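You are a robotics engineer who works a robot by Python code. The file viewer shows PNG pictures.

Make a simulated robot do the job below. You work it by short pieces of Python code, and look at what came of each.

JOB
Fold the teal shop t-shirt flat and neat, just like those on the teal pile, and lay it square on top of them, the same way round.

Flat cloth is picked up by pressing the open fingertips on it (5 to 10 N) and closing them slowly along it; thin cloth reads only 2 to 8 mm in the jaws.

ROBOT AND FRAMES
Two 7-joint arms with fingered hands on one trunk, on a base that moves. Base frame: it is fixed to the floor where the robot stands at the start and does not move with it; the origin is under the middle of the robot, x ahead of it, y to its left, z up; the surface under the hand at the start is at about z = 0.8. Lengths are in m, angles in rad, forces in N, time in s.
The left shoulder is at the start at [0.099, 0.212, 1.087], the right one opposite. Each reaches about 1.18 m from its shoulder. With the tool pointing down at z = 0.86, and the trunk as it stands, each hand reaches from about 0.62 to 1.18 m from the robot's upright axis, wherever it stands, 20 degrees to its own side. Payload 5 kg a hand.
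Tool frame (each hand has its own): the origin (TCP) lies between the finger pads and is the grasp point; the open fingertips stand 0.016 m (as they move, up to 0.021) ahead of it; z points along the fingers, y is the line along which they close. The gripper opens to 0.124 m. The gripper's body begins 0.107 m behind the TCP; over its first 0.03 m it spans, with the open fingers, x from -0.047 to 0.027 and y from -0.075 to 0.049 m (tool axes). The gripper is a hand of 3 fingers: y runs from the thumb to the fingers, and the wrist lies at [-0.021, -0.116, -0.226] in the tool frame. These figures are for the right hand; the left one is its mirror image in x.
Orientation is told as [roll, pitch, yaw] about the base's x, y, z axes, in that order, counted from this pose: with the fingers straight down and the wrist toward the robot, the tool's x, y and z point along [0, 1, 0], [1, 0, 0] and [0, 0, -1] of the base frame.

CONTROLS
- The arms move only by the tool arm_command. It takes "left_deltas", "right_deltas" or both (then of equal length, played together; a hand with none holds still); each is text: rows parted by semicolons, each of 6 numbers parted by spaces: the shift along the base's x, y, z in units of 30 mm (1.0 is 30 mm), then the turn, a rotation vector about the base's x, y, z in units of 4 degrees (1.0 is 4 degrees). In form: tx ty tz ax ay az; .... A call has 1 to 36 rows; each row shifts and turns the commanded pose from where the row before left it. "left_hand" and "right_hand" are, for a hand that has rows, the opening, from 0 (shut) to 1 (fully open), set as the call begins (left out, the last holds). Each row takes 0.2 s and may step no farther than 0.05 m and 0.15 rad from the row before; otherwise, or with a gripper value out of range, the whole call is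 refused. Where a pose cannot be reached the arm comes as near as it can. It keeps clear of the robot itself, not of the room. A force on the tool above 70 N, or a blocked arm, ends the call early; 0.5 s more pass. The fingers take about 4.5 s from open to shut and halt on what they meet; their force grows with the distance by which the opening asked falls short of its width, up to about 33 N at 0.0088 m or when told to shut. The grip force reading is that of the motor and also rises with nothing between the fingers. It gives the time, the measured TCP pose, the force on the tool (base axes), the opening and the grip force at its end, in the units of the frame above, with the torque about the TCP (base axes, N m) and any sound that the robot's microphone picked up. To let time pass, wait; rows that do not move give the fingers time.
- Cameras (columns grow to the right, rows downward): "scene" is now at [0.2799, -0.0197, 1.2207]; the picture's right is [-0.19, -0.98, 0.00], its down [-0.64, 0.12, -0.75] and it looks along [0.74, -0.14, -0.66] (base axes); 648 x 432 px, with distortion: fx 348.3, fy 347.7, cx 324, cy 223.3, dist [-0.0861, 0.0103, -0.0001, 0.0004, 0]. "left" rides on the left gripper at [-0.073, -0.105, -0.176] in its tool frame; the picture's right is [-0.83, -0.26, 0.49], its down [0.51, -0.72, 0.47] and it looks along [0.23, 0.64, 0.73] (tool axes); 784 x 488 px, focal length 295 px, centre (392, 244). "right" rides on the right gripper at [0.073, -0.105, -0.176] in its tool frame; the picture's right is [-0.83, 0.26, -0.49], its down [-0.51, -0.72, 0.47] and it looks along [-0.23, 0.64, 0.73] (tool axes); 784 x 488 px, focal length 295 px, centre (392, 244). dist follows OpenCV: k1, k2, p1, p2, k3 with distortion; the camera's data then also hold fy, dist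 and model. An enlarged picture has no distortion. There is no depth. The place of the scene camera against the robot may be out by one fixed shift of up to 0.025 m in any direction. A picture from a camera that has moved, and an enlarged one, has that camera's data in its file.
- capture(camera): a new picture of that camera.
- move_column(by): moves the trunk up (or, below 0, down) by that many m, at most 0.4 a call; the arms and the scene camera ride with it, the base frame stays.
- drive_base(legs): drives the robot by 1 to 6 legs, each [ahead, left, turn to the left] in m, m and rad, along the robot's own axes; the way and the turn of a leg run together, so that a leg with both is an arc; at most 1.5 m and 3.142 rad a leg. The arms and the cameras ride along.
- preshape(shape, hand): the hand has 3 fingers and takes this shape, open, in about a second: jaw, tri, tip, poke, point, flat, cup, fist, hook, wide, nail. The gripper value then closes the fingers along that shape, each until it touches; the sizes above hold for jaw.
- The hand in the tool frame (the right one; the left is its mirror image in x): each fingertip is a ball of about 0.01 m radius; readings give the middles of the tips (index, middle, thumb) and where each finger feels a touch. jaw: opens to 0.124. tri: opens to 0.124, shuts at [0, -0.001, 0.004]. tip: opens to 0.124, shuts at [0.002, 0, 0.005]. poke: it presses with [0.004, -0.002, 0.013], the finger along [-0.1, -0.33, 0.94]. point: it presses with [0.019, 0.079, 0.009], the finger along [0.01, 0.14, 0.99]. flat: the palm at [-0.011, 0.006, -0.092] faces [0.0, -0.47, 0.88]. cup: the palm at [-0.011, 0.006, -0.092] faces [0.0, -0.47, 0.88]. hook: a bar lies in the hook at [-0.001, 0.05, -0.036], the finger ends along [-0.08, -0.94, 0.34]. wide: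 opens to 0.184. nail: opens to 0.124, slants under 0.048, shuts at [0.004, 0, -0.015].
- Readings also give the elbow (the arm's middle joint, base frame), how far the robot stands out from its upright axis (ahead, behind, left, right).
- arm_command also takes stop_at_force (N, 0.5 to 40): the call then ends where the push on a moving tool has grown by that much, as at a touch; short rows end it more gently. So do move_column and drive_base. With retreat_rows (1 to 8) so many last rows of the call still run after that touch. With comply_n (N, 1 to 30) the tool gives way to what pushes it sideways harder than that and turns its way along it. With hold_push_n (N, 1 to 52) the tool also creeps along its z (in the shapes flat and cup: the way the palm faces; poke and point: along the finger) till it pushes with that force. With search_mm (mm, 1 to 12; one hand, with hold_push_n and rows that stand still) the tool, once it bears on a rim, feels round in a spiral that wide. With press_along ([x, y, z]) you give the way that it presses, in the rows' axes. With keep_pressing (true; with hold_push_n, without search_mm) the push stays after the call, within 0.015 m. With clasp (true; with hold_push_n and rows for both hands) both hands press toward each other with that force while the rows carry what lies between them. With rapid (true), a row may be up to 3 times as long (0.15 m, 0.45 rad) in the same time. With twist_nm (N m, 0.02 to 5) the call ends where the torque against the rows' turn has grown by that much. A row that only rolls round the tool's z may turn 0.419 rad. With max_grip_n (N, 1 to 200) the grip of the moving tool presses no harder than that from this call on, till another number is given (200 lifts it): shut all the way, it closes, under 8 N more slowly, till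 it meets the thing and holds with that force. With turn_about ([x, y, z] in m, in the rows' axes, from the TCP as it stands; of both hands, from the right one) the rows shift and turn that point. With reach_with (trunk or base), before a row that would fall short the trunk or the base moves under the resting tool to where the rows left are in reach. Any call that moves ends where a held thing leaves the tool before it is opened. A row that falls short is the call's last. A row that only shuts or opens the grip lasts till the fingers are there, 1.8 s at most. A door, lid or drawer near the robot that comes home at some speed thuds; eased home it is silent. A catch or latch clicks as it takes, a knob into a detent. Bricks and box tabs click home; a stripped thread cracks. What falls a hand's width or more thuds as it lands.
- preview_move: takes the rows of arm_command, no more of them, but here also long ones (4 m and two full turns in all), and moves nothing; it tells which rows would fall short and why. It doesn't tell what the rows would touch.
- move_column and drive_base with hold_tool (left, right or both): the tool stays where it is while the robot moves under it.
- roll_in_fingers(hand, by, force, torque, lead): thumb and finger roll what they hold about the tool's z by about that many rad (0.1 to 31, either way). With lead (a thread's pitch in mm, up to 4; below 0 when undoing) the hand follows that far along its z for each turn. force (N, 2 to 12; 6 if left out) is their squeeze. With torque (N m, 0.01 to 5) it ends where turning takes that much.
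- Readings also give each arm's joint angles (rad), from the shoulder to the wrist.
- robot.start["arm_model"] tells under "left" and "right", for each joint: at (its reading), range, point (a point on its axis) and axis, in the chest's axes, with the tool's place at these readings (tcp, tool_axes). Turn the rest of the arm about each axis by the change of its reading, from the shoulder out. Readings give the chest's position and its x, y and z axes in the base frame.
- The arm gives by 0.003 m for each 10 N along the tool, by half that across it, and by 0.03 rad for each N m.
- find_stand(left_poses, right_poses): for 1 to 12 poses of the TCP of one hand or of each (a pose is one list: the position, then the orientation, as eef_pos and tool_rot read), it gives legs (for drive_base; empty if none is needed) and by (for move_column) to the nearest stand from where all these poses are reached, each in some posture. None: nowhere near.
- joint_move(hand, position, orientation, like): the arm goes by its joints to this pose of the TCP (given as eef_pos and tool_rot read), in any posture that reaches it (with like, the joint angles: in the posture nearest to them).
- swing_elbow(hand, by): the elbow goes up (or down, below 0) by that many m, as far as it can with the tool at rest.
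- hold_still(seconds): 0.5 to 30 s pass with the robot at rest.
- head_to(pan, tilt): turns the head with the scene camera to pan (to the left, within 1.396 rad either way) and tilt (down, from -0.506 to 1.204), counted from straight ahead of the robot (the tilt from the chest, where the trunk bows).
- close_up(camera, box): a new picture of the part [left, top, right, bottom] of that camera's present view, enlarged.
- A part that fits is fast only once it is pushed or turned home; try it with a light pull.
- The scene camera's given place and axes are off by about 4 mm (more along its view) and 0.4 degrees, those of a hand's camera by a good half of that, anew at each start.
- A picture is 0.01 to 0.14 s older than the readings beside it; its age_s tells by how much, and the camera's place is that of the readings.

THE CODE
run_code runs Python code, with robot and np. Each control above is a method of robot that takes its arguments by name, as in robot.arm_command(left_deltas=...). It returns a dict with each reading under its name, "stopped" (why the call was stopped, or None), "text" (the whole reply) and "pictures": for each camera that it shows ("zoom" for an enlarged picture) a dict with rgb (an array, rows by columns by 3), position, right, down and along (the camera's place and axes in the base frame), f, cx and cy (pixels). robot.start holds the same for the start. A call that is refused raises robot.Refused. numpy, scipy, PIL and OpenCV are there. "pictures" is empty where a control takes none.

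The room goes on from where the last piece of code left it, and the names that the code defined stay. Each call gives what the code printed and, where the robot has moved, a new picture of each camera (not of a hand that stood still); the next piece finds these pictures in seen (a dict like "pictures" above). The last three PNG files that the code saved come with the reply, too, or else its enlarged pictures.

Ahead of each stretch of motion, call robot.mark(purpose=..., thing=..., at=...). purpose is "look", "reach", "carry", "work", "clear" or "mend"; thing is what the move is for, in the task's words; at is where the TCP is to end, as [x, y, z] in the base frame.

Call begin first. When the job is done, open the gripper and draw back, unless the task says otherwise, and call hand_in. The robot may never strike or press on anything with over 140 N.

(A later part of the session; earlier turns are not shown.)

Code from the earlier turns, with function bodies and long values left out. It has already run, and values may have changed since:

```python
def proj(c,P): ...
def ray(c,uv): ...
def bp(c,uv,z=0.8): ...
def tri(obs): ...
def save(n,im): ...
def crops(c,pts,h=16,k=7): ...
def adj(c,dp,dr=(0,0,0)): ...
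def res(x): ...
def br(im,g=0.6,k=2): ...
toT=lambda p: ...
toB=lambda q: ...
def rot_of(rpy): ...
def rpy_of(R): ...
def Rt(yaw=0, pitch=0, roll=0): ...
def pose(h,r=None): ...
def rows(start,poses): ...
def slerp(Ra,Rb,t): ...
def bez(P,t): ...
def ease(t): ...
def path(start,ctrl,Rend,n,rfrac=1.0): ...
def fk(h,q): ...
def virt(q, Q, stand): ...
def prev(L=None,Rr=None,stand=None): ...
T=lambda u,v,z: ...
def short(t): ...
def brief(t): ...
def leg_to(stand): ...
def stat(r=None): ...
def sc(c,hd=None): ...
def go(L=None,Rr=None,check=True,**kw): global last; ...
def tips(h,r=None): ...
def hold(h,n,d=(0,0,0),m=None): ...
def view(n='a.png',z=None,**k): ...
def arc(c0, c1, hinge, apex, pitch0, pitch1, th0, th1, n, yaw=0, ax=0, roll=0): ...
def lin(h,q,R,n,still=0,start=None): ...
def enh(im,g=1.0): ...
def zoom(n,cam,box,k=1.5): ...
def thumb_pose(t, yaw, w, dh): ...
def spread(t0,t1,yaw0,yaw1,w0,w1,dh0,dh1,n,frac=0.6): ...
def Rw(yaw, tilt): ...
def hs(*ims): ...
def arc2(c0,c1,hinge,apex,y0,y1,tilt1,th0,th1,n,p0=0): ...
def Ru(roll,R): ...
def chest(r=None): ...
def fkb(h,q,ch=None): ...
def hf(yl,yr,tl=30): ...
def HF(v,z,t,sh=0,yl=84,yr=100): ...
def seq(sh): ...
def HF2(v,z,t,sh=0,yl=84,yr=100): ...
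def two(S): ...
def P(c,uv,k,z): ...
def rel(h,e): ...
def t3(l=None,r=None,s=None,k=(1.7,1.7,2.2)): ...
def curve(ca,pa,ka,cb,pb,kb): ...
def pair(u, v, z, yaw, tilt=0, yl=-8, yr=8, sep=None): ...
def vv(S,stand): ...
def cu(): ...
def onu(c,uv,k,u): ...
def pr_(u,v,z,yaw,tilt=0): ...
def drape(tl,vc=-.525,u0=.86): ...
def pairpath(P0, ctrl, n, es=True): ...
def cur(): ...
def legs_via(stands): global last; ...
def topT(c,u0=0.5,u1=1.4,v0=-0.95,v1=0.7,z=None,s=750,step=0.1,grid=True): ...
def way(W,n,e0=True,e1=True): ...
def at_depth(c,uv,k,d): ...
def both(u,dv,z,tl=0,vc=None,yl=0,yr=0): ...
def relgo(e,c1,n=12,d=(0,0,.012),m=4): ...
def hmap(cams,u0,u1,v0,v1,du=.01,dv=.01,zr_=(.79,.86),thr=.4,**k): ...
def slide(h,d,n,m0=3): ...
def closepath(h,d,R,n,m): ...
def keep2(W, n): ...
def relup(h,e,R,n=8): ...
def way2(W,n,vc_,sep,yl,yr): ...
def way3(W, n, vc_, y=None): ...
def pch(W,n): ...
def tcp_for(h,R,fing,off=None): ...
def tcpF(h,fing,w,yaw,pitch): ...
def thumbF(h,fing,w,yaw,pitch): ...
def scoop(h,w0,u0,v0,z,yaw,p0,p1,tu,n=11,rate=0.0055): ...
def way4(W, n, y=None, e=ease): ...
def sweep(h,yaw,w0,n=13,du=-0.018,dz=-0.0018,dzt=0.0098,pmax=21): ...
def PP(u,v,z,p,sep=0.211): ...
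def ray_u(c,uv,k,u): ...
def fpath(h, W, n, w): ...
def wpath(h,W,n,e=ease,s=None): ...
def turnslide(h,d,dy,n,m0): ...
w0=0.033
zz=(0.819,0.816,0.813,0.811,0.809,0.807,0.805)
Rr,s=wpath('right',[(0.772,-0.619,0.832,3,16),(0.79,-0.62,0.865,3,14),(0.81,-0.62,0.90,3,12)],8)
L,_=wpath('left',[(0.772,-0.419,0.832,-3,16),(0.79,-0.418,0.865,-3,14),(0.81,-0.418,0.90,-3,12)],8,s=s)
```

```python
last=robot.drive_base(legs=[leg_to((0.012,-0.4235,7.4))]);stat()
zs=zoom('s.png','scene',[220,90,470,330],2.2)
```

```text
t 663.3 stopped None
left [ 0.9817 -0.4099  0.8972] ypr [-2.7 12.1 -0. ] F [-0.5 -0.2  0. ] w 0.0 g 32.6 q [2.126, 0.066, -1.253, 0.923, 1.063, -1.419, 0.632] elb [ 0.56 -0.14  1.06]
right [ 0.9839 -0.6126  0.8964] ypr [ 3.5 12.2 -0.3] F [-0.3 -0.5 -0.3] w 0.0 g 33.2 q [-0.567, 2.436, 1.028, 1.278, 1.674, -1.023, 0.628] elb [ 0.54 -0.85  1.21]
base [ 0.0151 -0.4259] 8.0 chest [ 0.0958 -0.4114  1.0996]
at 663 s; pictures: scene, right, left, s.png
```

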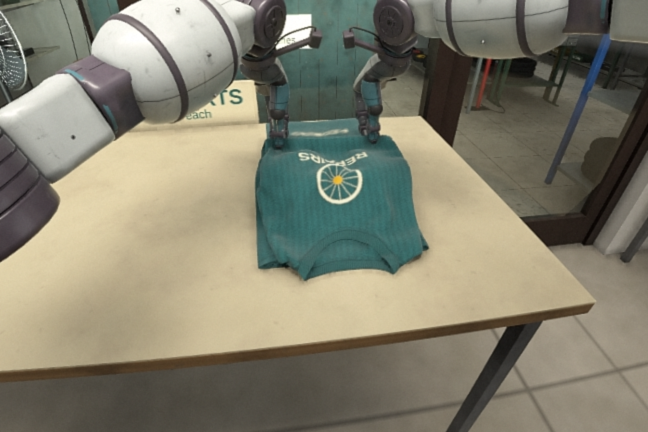

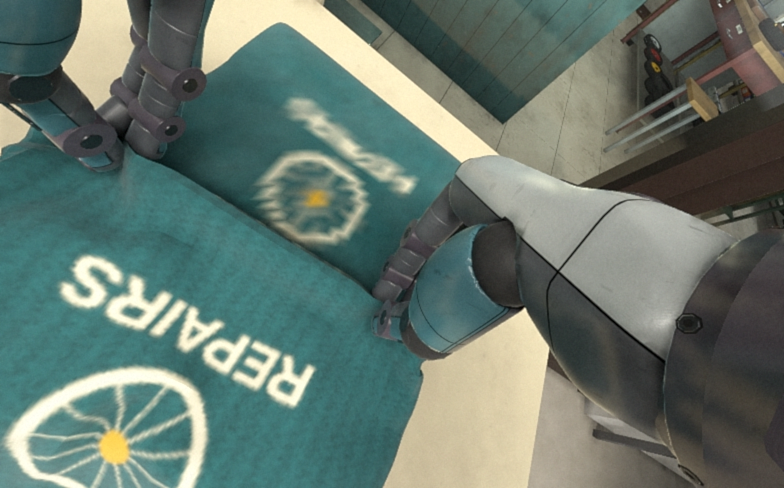

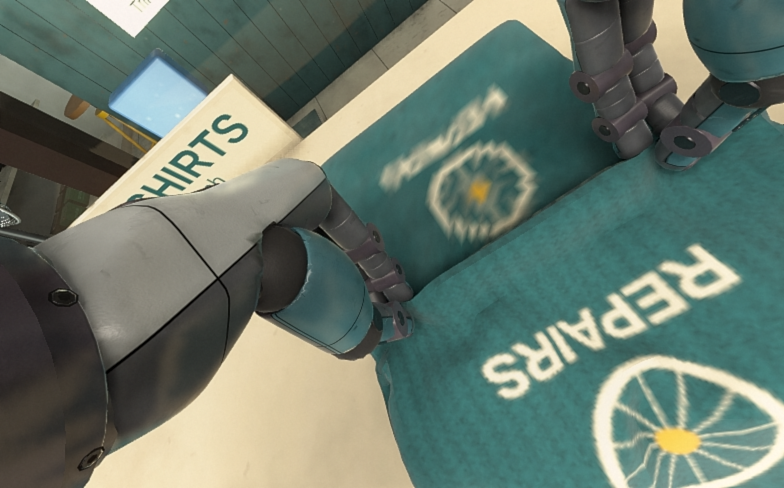

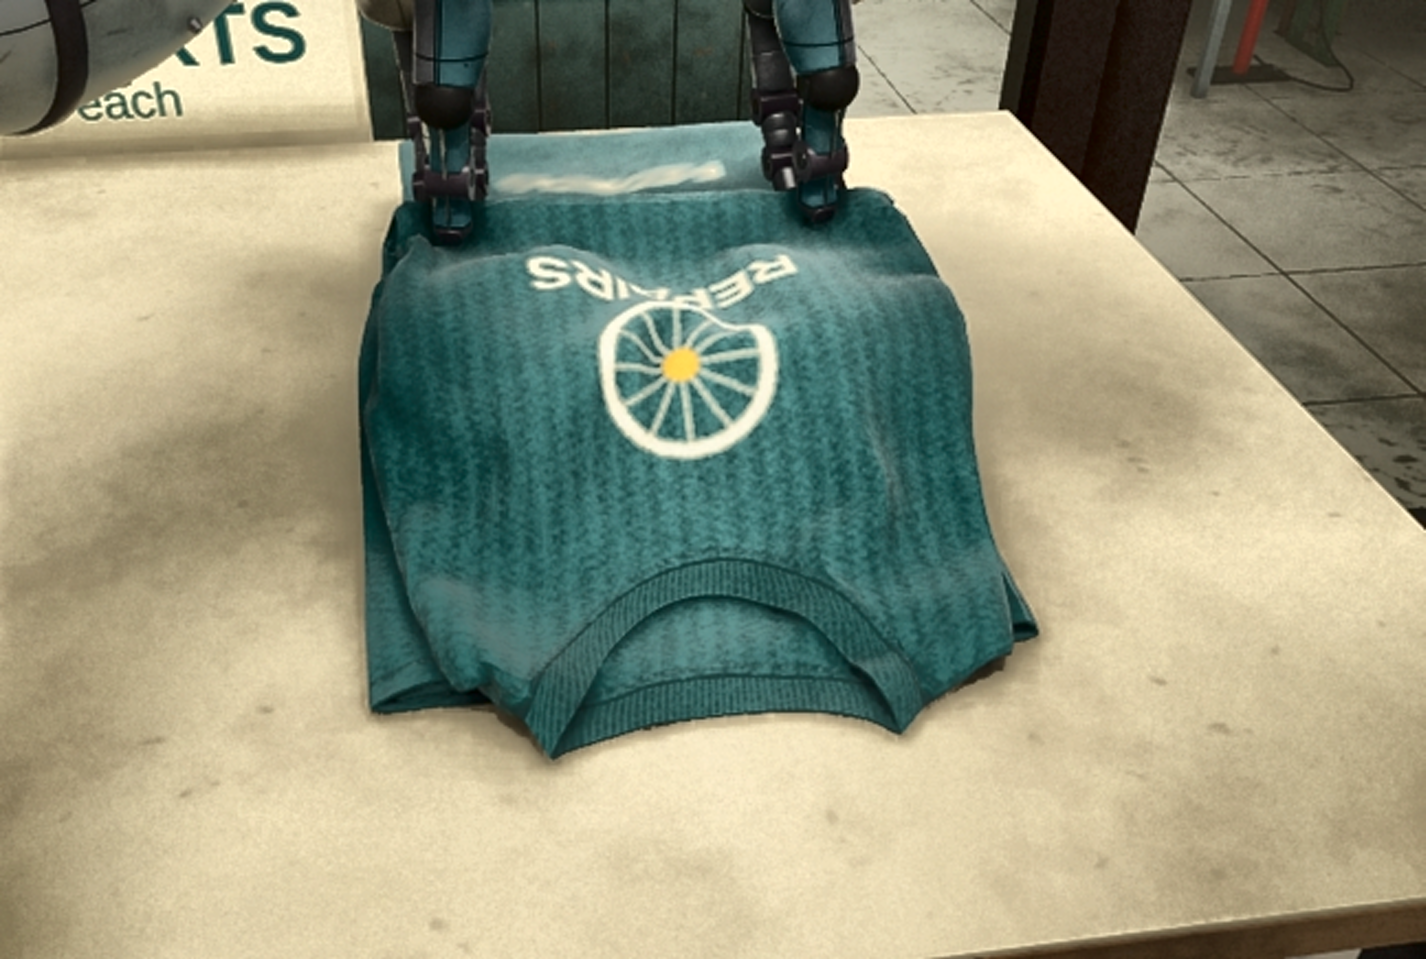

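```python
print('packet hem corners',P(zs,(370,712),2.2,0.80),P(zs,(1038,635),2.2,0.80),'tips',P(zs,(553,758),2.2,0.803),P(zs,(901,735),2.2,0.803))
print('pile far (scene)',P(zs,(401,142),2.2,0.85),P(zs,(760,121),2.2,0.85))
cl=robot.capture(camera='left')['pictures']['left'];cr=robot.capture(camera='right')['pictures']['right']
save('a.png',np.hstack([enh(topT(c,u0=0.85,u1=1.28,v0=-0.72,v1=-0.32,z=0.848,s=1700,step=0.05)) for c in (cl,cr)]))
```

```text
packet hem corners [ 0.7015 -0.3591  0.8   ] [ 0.7098 -0.6543  0.8   ] tips [ 0.6626 -0.4323  0.803 ] [ 0.656  -0.5742  0.803 ]
pile far (scene) [ 1.1988 -0.3803  0.85  ] [ 1.2048 -0.6326  0.85  ]
at 663 s; pictures: a.png
```

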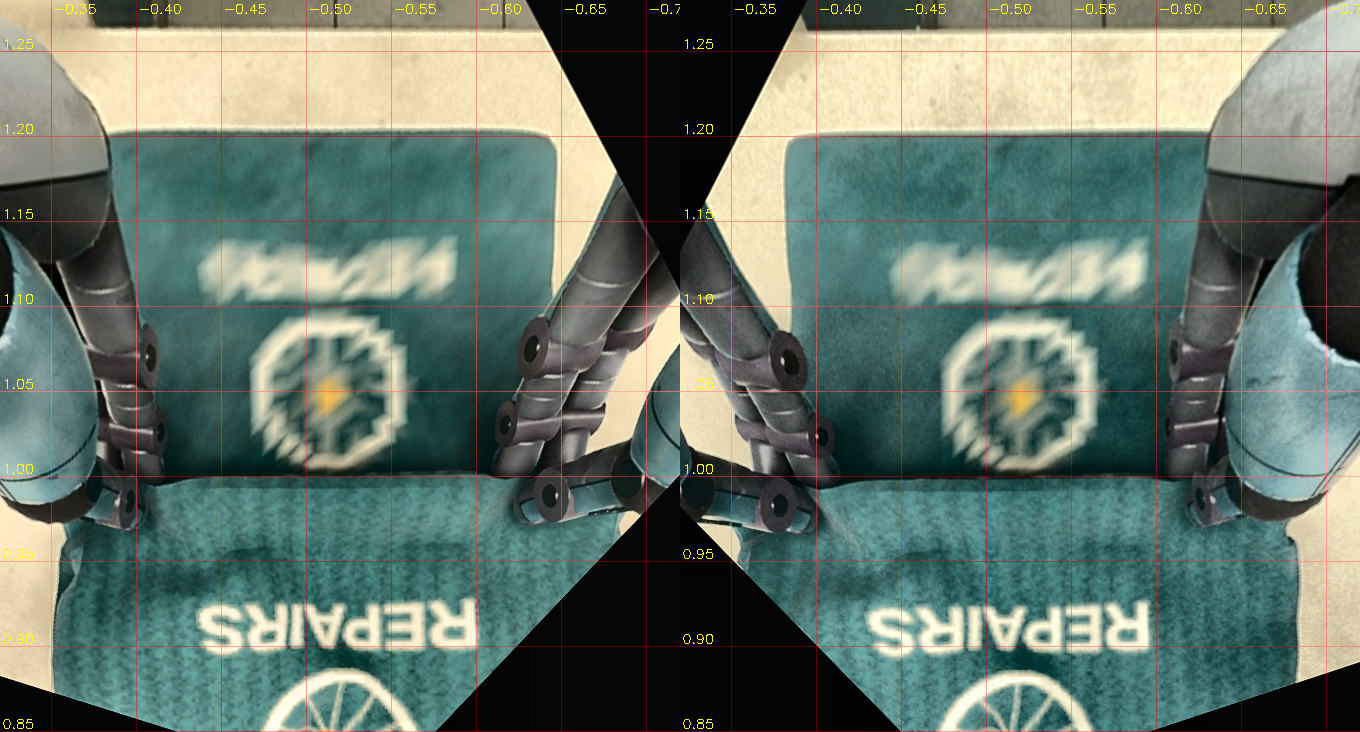

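```python
last=robot.drive_base(legs=[leg_to((0.186,-0.433,8.0))]);stat()
zs=zoom('s.png','scene',[220,100,470,340],2.2)
cl=robot.capture(camera='left')['pictures']['left'];cr=robot.capture(camera='right')['pictures']['right']
save('a.png',np.hstack([enh(topT(c,u0=0.95,u1=1.28,v0=-0.72,v1=-0.32,z=0.848,s=1700,step=0.05)) for c in (cl,cr)]))
```

```text
t 665.4 stopped None
left [ 1.1524 -0.4188  0.8971] ypr [-2.8 12.1 -0. ] F [-0.6 -0.2 -0.1] w 0.0 g 33.3 q [2.126, 0.066, -1.253, 0.923, 1.063, -1.419, 0.632] elb [ 0.73 -0.15  1.06]
right [ 1.1544 -0.6217  0.8963] ypr [ 3.4 12.2 -0.3] F [-0.  -0.2 -0.4] w 0.0 g 32.6 q [-0.567, 2.436, 1.028, 1.278, 1.674, -1.023, 0.628] elb [ 0.71 -0.86  1.21]
base [ 0.1843 -0.43  ] 7.5 chest [ 0.2663 -0.4193  1.0997]
at 666 s; pictures: scene, right, left, s.png, a.png
```

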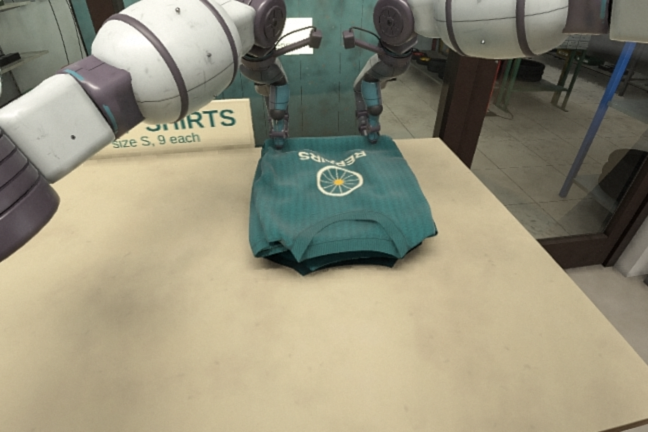

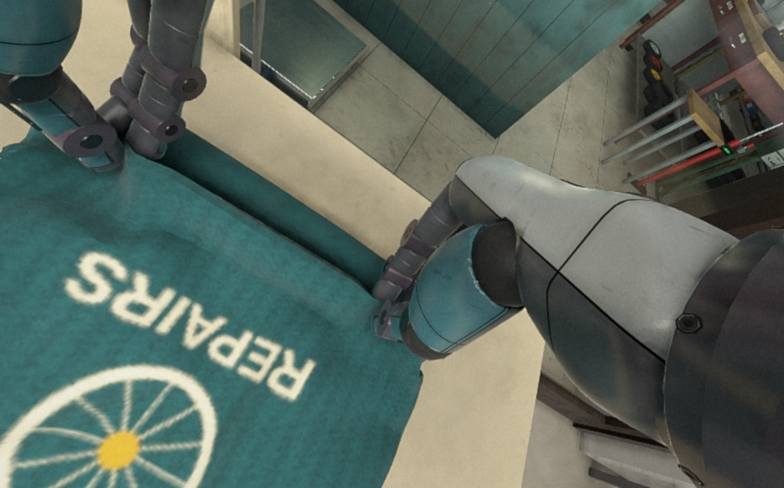

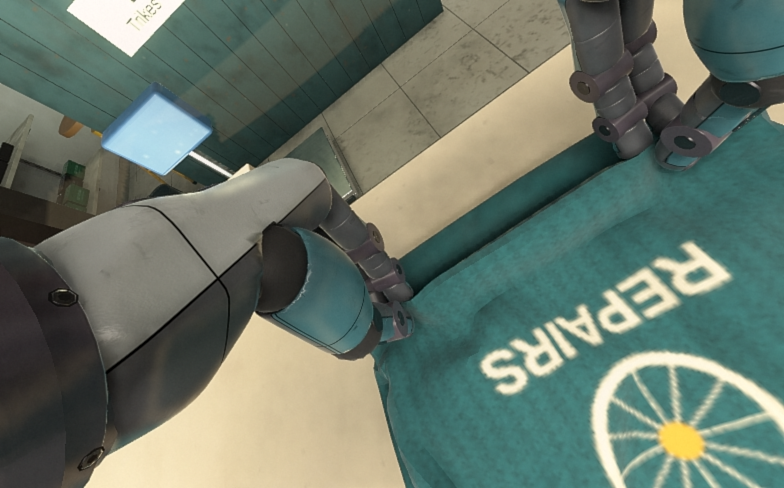

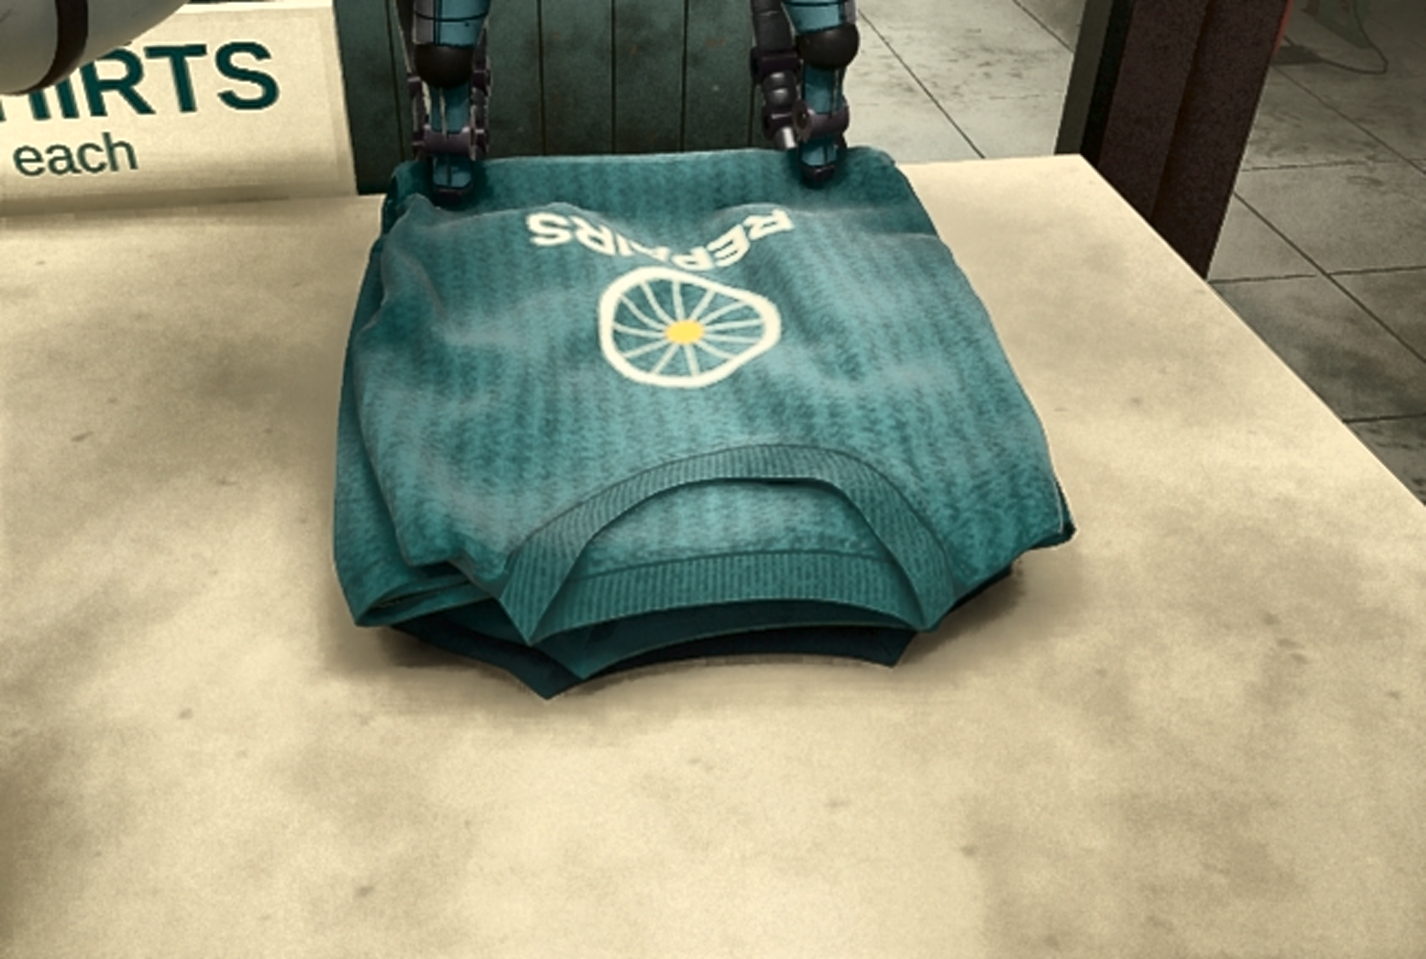

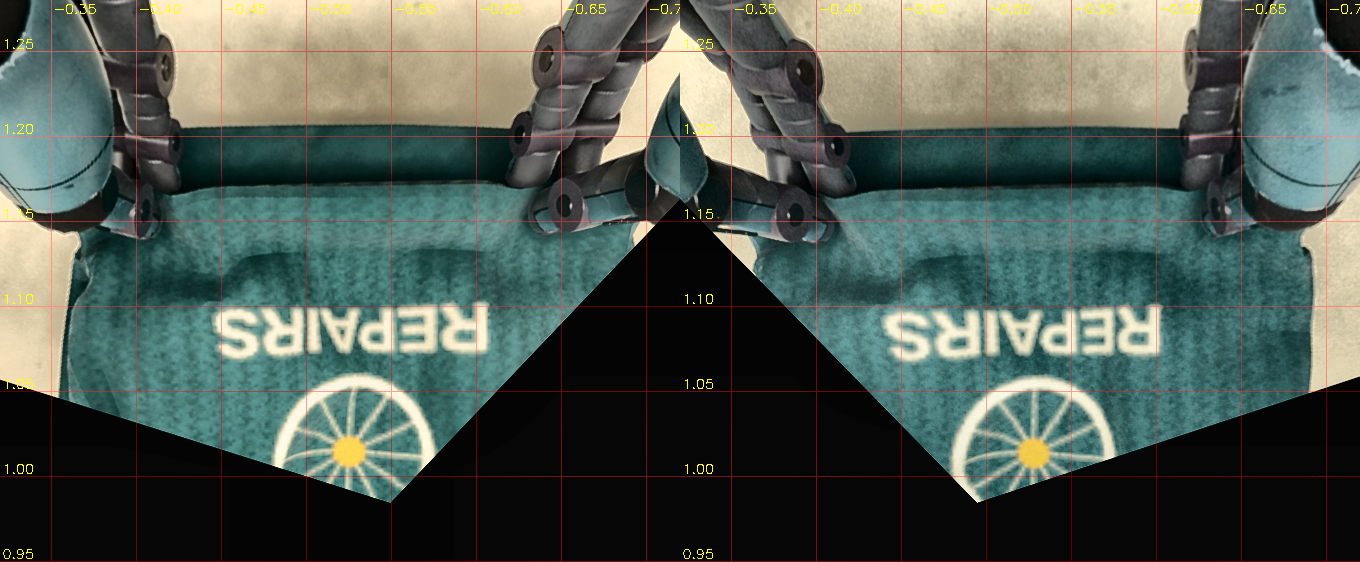

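```python
for z in (0.83,0.84,0.85):
    print(z,'hem',P(zs,(357,625),2.2,z)[:2],P(zs,(1075,532),2.2,z)[:2],'tips',P(zs,(530,643),2.2,z)[:2],P(zs,(925,632),2.2,z)[:2],'Ledge',P(zs,(334,550),2.2,z)[:2])
print('pile bottom tips',P(zs,(548,698),2.2,0.798),P(zs,(893,667),2.2,0.798))
```

```text
0.83 hem [ 0.8688 -0.3661] [ 0.8859 -0.6757] tips [ 0.849 -0.434] [ 0.8339 -0.5911] Ledge [ 0.9173 -0.3555]
0.84 hem [ 0.8579 -0.3674] [ 0.8745 -0.6688] tips [ 0.8387 -0.4336] [ 0.8239 -0.5864] Ledge [ 0.9052 -0.3571]
0.85 hem [ 0.847  -0.3688] [ 0.8632 -0.6619] tips [ 0.8283 -0.4331] [ 0.814  -0.5818] Ledge [ 0.893  -0.3588]
pile bottom tips [ 0.849  -0.4401  0.798 ] [ 0.847  -0.5859  0.798 ]
at 666 s; pictures: none, as the robot has not moved
```

```python
Rr,s=wpath('right',[(1.176,-0.6205,0.892,3,9),(1.186,-0.62,0.882,3,8),(1.187,-0.62,0.873,3,8)],7)
L,_=wpath('left',[(1.176,-0.4175,0.892,-3,9),(1.186,-0.417,0.882,-3,8),(1.187,-0.417,0.873,-3,8)],7,s=s)
go(L,Rr)
zs=zoom('s.png','scene',[220,100,470,340],2.2)
cl=robot.capture(camera='left')['pictures']['left'];cr=robot.capture(camera='right')['pictures']['right']
save('a.png',np.hstack([enh(topT(c,u0=0.95,u1=1.28,v0=-0.72,v1=-0.32,z=0.86,s=1700,step=0.05)) for c in (cl,cr)]))
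```

```text
t 667.9 stopped None
left [ 1.1862 -0.4169  0.8766] ypr [-2.8  7.7 -0.1] F [-1.  -0.2  6.5] w 0.0 g 33.0 q [2.103, 0.035, -1.255, 0.836, 1.005, -1.307, 0.595] elb [ 0.73 -0.16  1.05]
right [ 1.1866 -0.6193  0.8792] ypr [3.1 7.8 0. ] F [-1.3  0.3  9.3] w 0.0 g 33.4 q [-0.609, 2.464, 1.023, 1.222, 1.632, -0.927, 0.644] elb [ 0.72 -0.85  1.2 ]
base [ 0.1844 -0.4299] 7.5 chest [ 0.2652 -0.4192  1.0998]
at 668 s; pictures: scene, right, left, s.png, a.png
```

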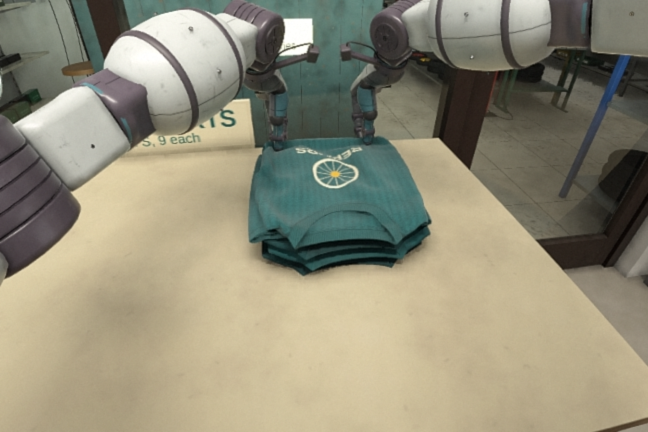

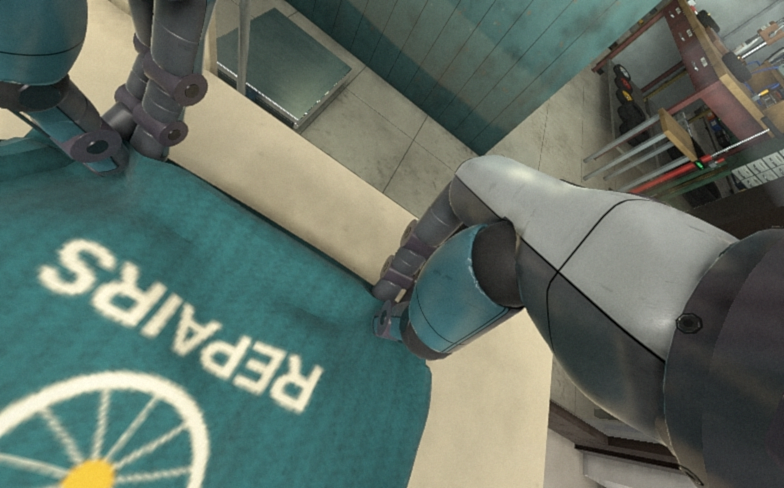

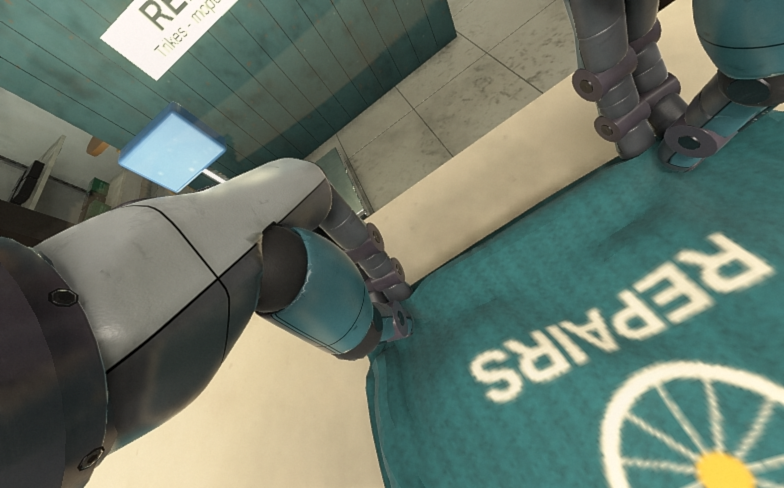

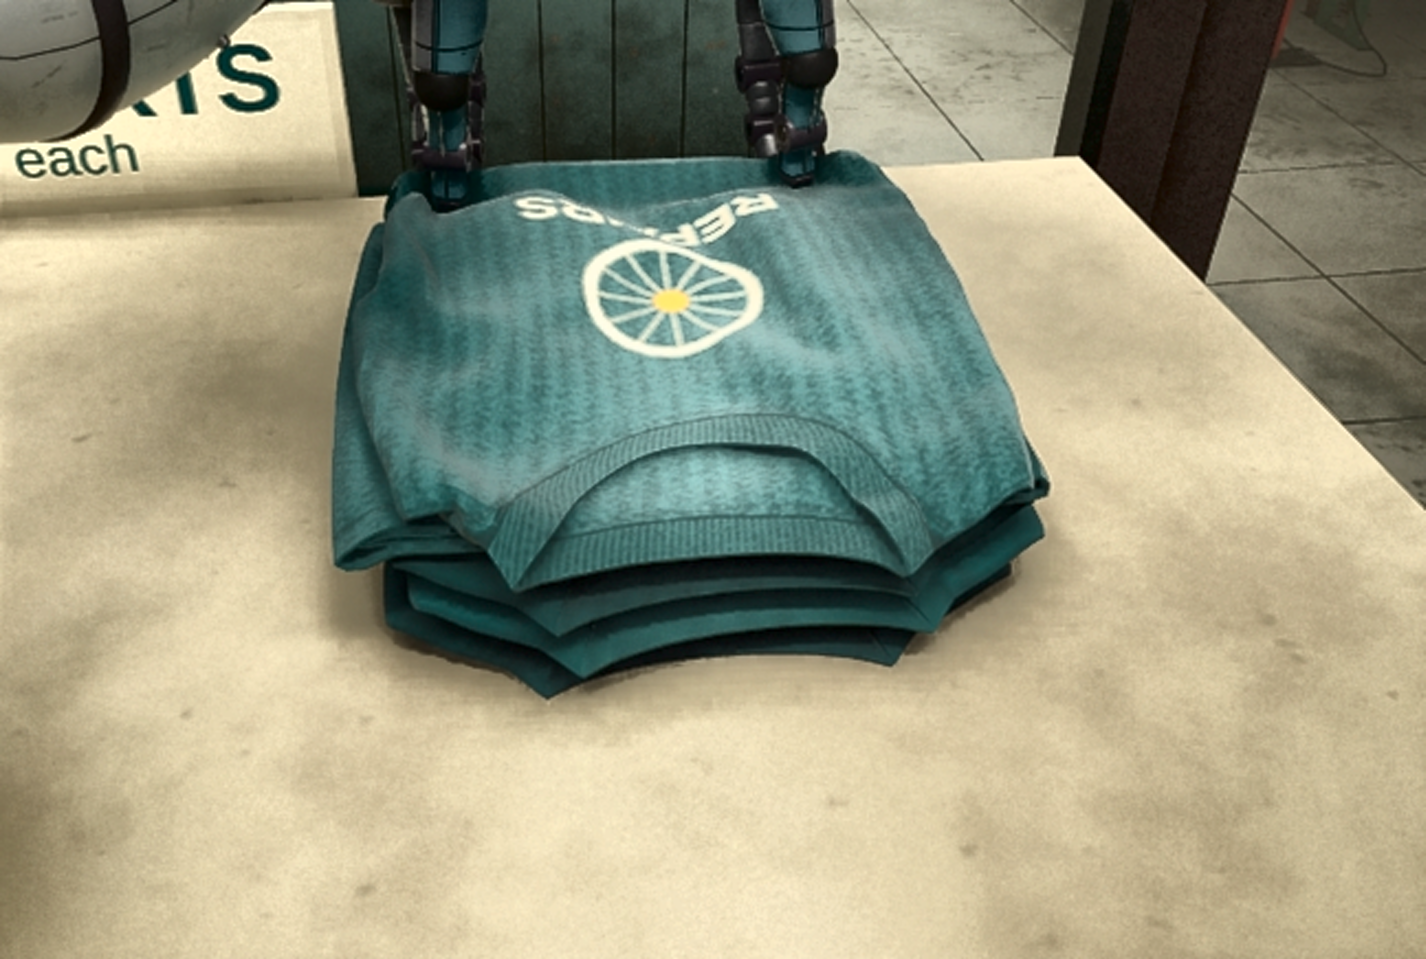

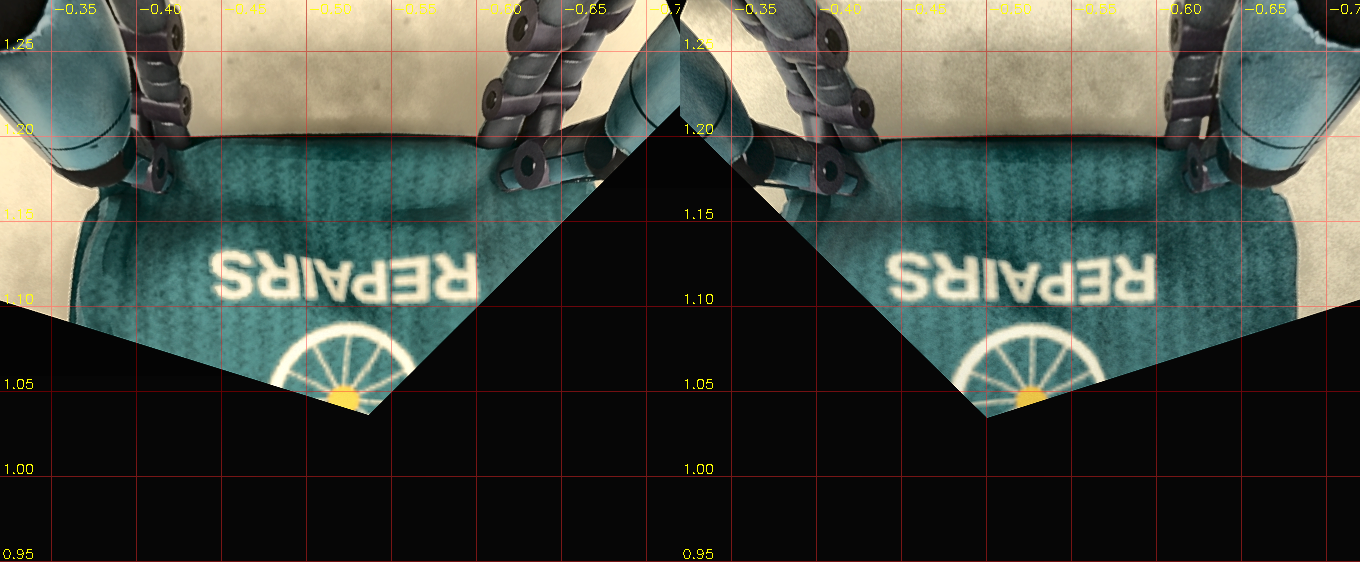

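```python
robot.mark(purpose='clear',thing='folded teal t-shirt on the teal pile',at=list(map(float,T(1.12,-0.40,1.0))))
S={}
for h,yaw,dv in(('left',-3,0.03),('right',3,-0.03)):
    q=toT(pose(h)[0])
    o=[(T(q[0]+0.0025*min(k,5),q[1],q[2]+0.003+0.001*k),Rt(yaw,8-0.6*k)) for k in range(1,7)]
    q=toT(o[-1][0])
    o+=path(o[-1],[T(q[0]+0.003,q[1],0.94),T(q[0]-0.02,q[1]+dv*0.5,0.99),T(1.10,q[1]+dv,1.0)],Rt(yaw*2,-2),10)
    S[h]=o
go(S['left'],S['right'],left_hand=0.04/0.124,right_hand=0.04/0.124)
zs=zoom('s.png','scene',[220,100,470,310],2.2)
```

```text
t 671.7 stopped None
left [ 1.1016 -0.3877  0.9949] ypr [-6.1 -1.6  0.2] F [-0.2 -0.3 -0.4] w 0.0406 g 0.0 q [2.155, 0.298, -1.218, 1.391, 0.979, -1.422, 0.782] elb [ 0.7  -0.04  1.08]
right [ 1.1009 -0.6508  0.9927] ypr [ 5.8 -1.7 -0.1] F [ 0.1 -0.6 -1. ] w 0.0398 g 0.2 q [-0.351, 2.22, 0.997, 1.63, 1.443, -0.949, 0.796] elb [ 0.63 -0.95  1.25]
base [ 0.1845 -0.43  ] 7.5 chest [ 0.2675 -0.4195  1.0998]
at 672 s; pictures: scene, right, left, s.png
```

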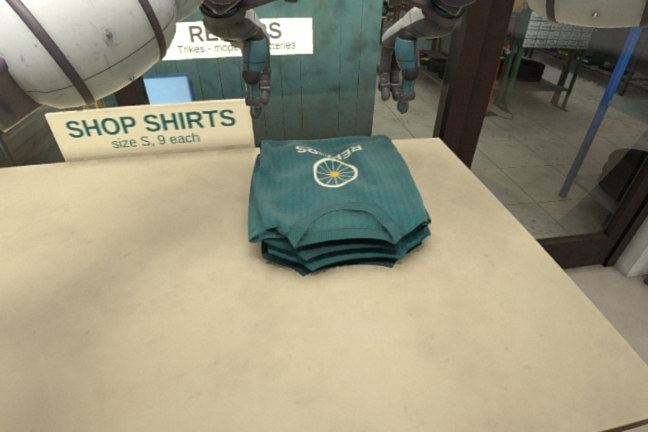

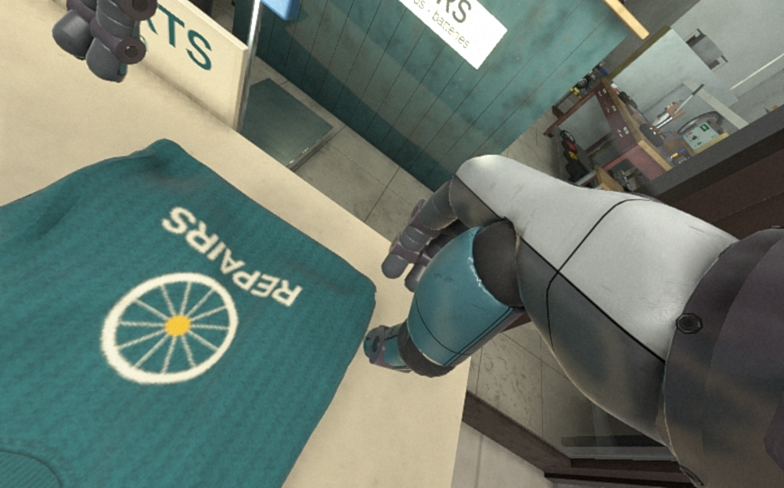

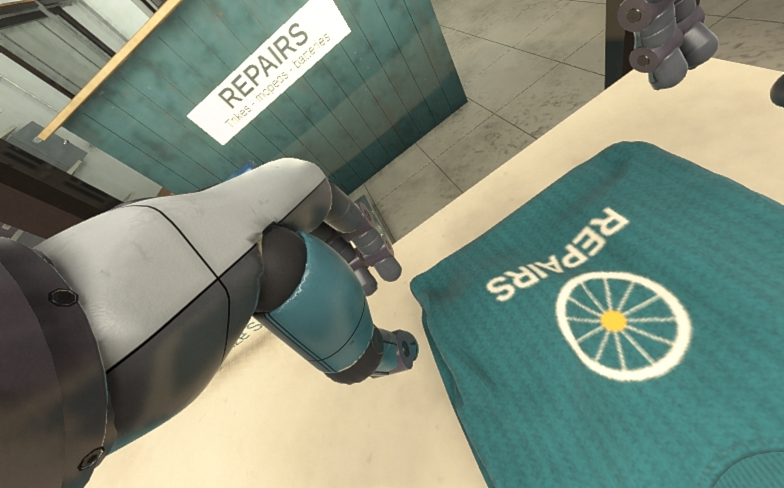

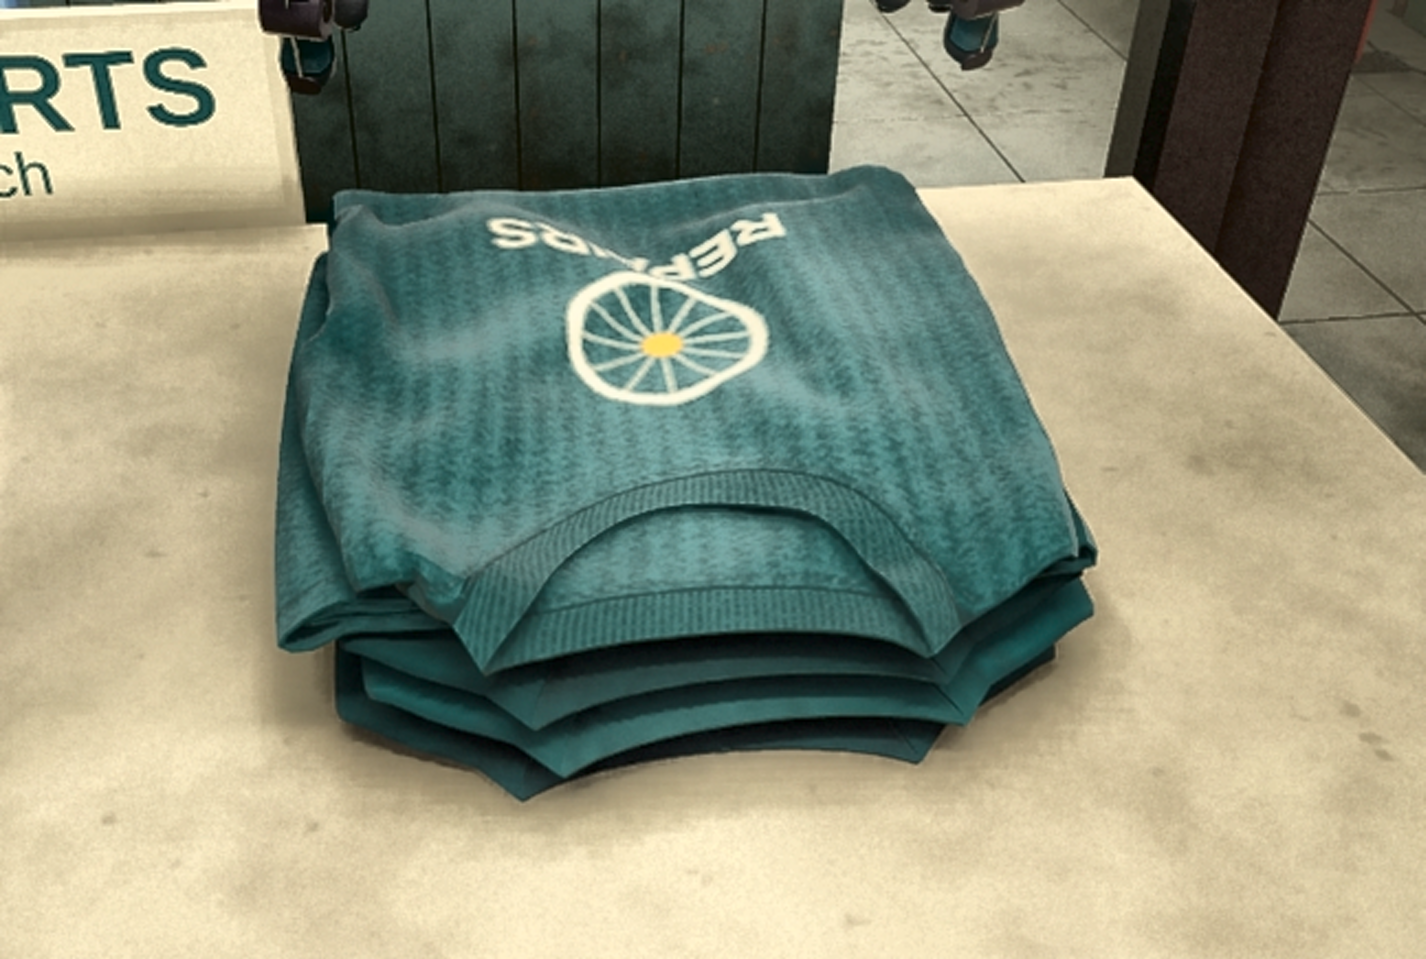

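```python
zl=zoom('l.png','left',[384,110,784,488],1.7)
zr=zoom('r.png','right',[0,110,400,488],1.7)
save('a.png',enh(topT(zs,u0=0.78,u1=1.28,v0=-0.72,v1=-0.32,z=0.872,s=1900,step=0.05)))
```

```text
at 672 s; pictures: l.png, r.png, a.png
```

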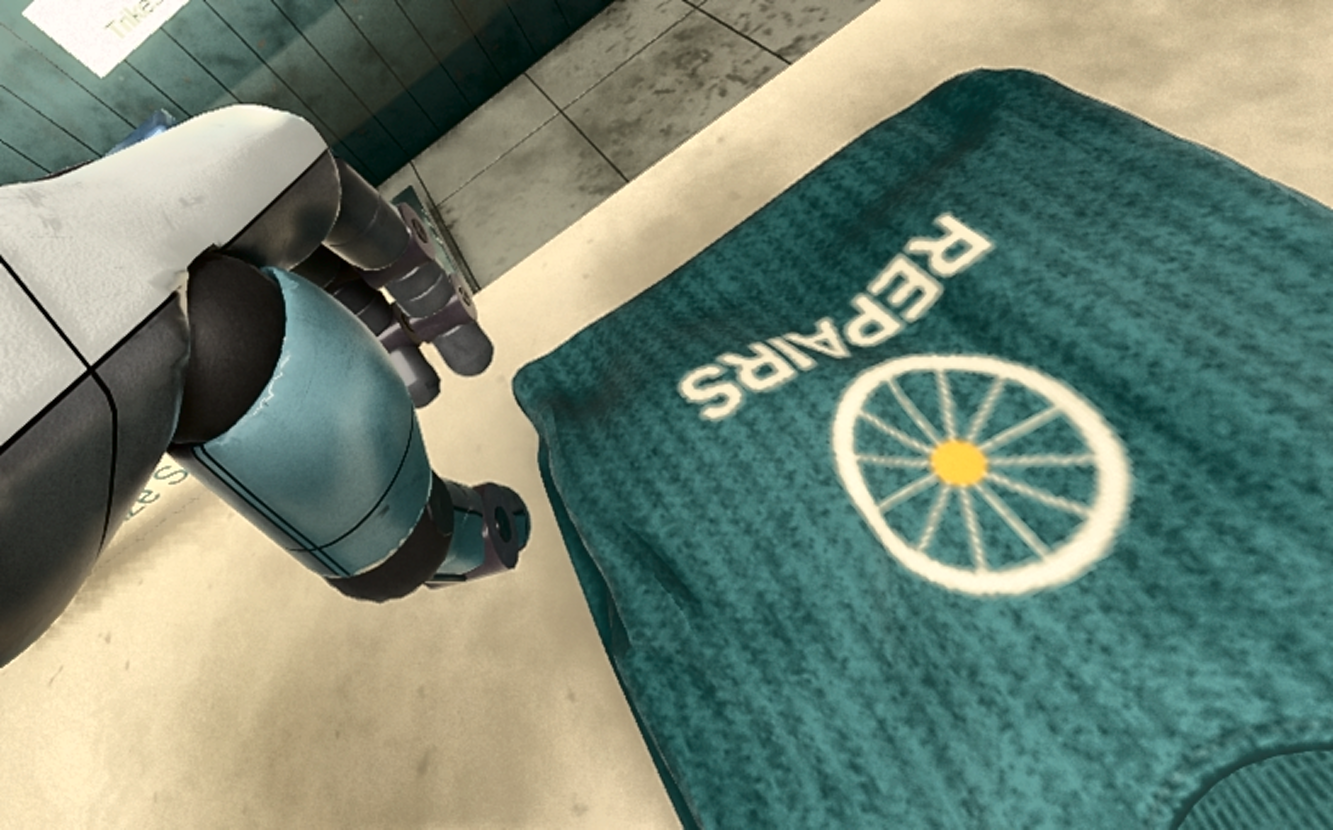

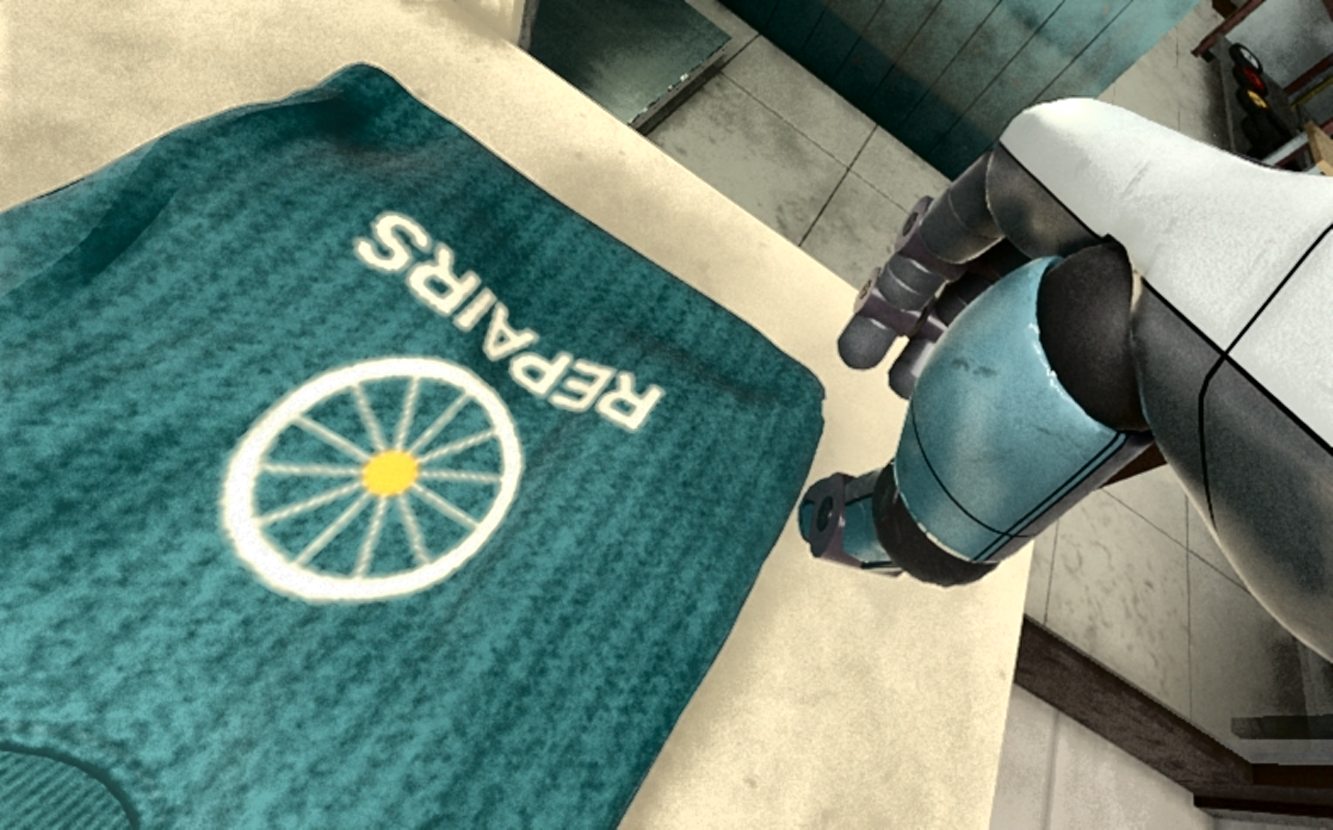

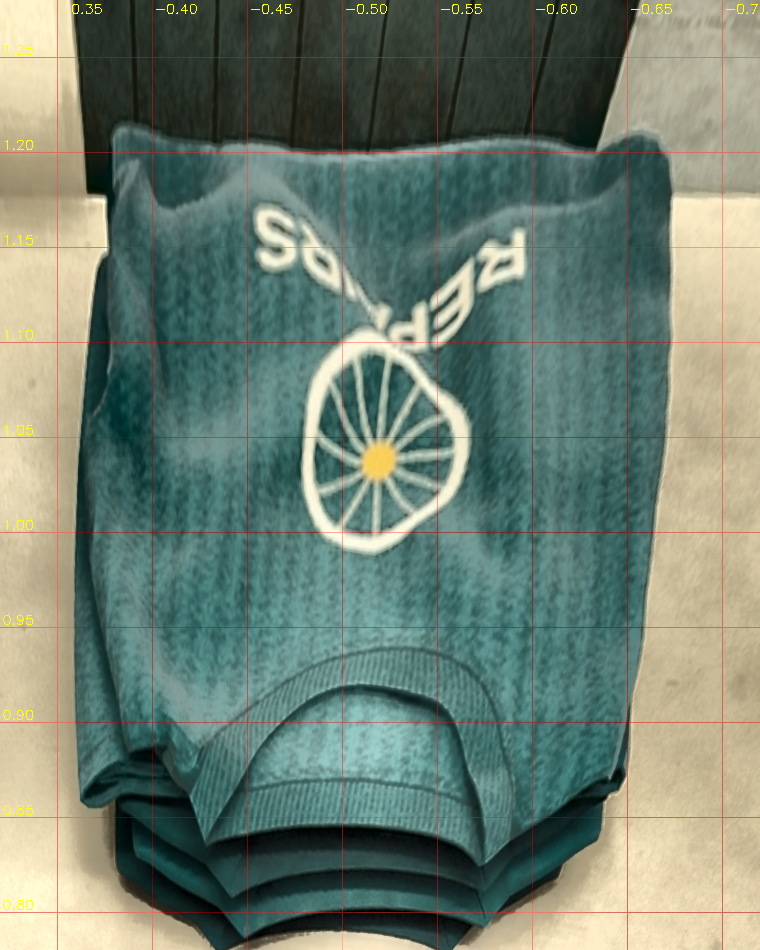

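```python
print('hub',t3((959,463),(390,473),(662,345)))
print('S',t3((685,382),(385,216),(492,224)))
print('R',t3((948,214),(662,390),(778,213)))
print('fold L',t3((515,380),(358,65),(338,192)))
print('fold R',t3((1000,70),(822,392),(885,168)))
print('collar',t3((1310,745),None,(760,503)))
for z in (0.855,0.862):print(z,'hem',P(zs,(283,648),2.2,z)[:2],P(zs,(1096,560),2.2,z)[:2],'tips',P(zs,(487,675),2.2,z)[:2],P(zs,(932,657),2.2,z)[:2])
print('pile top tips',P(zs,(537,730),2.2,0.838)[:2],P(zs,(945,690),2.2,0.838)[:2],'bottom',P(zs,(525,800),2.2,0.798)[:2],P(zs,(919,764),2.2,0.798)[:2])
# height map by plane sweep between the hand cameras
from scipy.ndimage import gaussian_filter,uniform_filter
Z=np.arange(0.85,0.925,0.002);cost=[]
def g(c,z):
    a=topT(c,u0=0.9,u1=1.22,v0=-0.68,v1=-0.36,z=z,s=1000,grid=False).astype(float).mean(2);a=gaussian_filter(a,0.7)-gaussian_filter(a,4);return a/np.sqrt(gaussian_filter(a*a,6)+1e-3)
for z in Z:cost.append(gaussian_filter(g(zl,z)*g(zr,z),7))
cost=np.array(cost);H=Z[cost.argmax(0)];ok=cost.max(0)>0.4
np.set_printoptions(linewidth=200);print(np.where(ok,np.round((H-0.857)*1000),-9)[10::20,10::20].astype(int))
```

```text
hub (array([ 1.0506, -0.5227,  0.862 ]), array([0.0023, 0.003 , 0.0016]))
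S (array([ 1.1265, -0.455 ,  0.889 ]), array([0.0014, 0.0024, 0.0011]))
R (array([ 1.1296, -0.5897,  0.8838]), array([0.003 , 0.0017, 0.0019]))
fold L (array([ 1.188 , -0.3835,  0.8805]), array([0.0013, 0.0031, 0.0021]))
fold R (array([ 1.178 , -0.658 ,  0.8822]), array([0.0029, 0.0026, 0.0015]))
collar (array([ 0.9465, -0.5402,  0.8488]), array([0.0043, 0.0043]))
0.855 hem [ 0.8774 -0.3613] [ 0.887  -0.6585] tips [ 0.8539 -0.4299] [ 0.8424 -0.5818]
0.862 hem [ 0.8691 -0.3624] [ 0.8785 -0.6537] tips [ 0.8461 -0.4297] [ 0.8348 -0.5786]
pile top tips [ 0.8427 -0.4453] [ 0.8433 -0.5891] bottom [ 0.849  -0.4405] [ 0.8473 -0.5859]
[[-9 -9 -5 -1 -5 -5 -7 -7 -7 -5 -5 -3 -3 -3 -5 -9]
 [ 7 -9 27 23 25 23 21 21 21 21 23 25 25 23 15  7]
 [ 7 -9 47 57 49 51  5  1 -1 -1  3  5 51  5 11  9]
 [ 5 -9 -9 -9 -9 67 31 29 -9 -9 -9 -9 67 13 11 -9]
 [ 5 -7 21 -9 21 21 13  5 -5 -3  9 15 -9 11  9 -9]
 [-9 -9 21 21 -9 19 13  7 -1 -3  9 15 13  9  9 -9]
 [-9 -9 17 17 13 -9  5  5  3 -1 -9 15 13 11  9  5]
 [-9 -9 11 11 11 -9  7 -1 -5 -3  1 15 13 11 11 -9]
 [-9 -9  9  9 11 -9  5 -7 -5 -1  1 15 13 11 -9 -9]
 [-9 -9 -9 -9 13 -9 -5 -7 -7 -3 -1 -9 -9 -9 -9 -9]
 [-9 -9 -9 -9 -9 -9 -5 -5 -7 -5 -9 -9 -9 -9 -9 -9]
 [-9 -9 -9 -9 -9 -9 -9 -9 -9 -9 -9 -9 -9 -9 -9 -9]
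 [-9 -9 -9 -9 -9 -9 -9 -7 -7 -9 -9 -9 -9 -9 -9 -9]
 [-9 -9 -9 -9 -9 -9 -9 -9 -9 -9 -9 -9 -9 -9 -9 -9]
 [-9 -9 -9 -9 -9 -9 -9 -9 -9 -9 -9 -9 -9 -9 -9 -9]
 [-9 -9 -9 -9 -9 -9 -9 -9 -9 -9 -9 -9 -9 -9 -9 -9]]
at 672 s; pictures: none, as the robot has not moved
```

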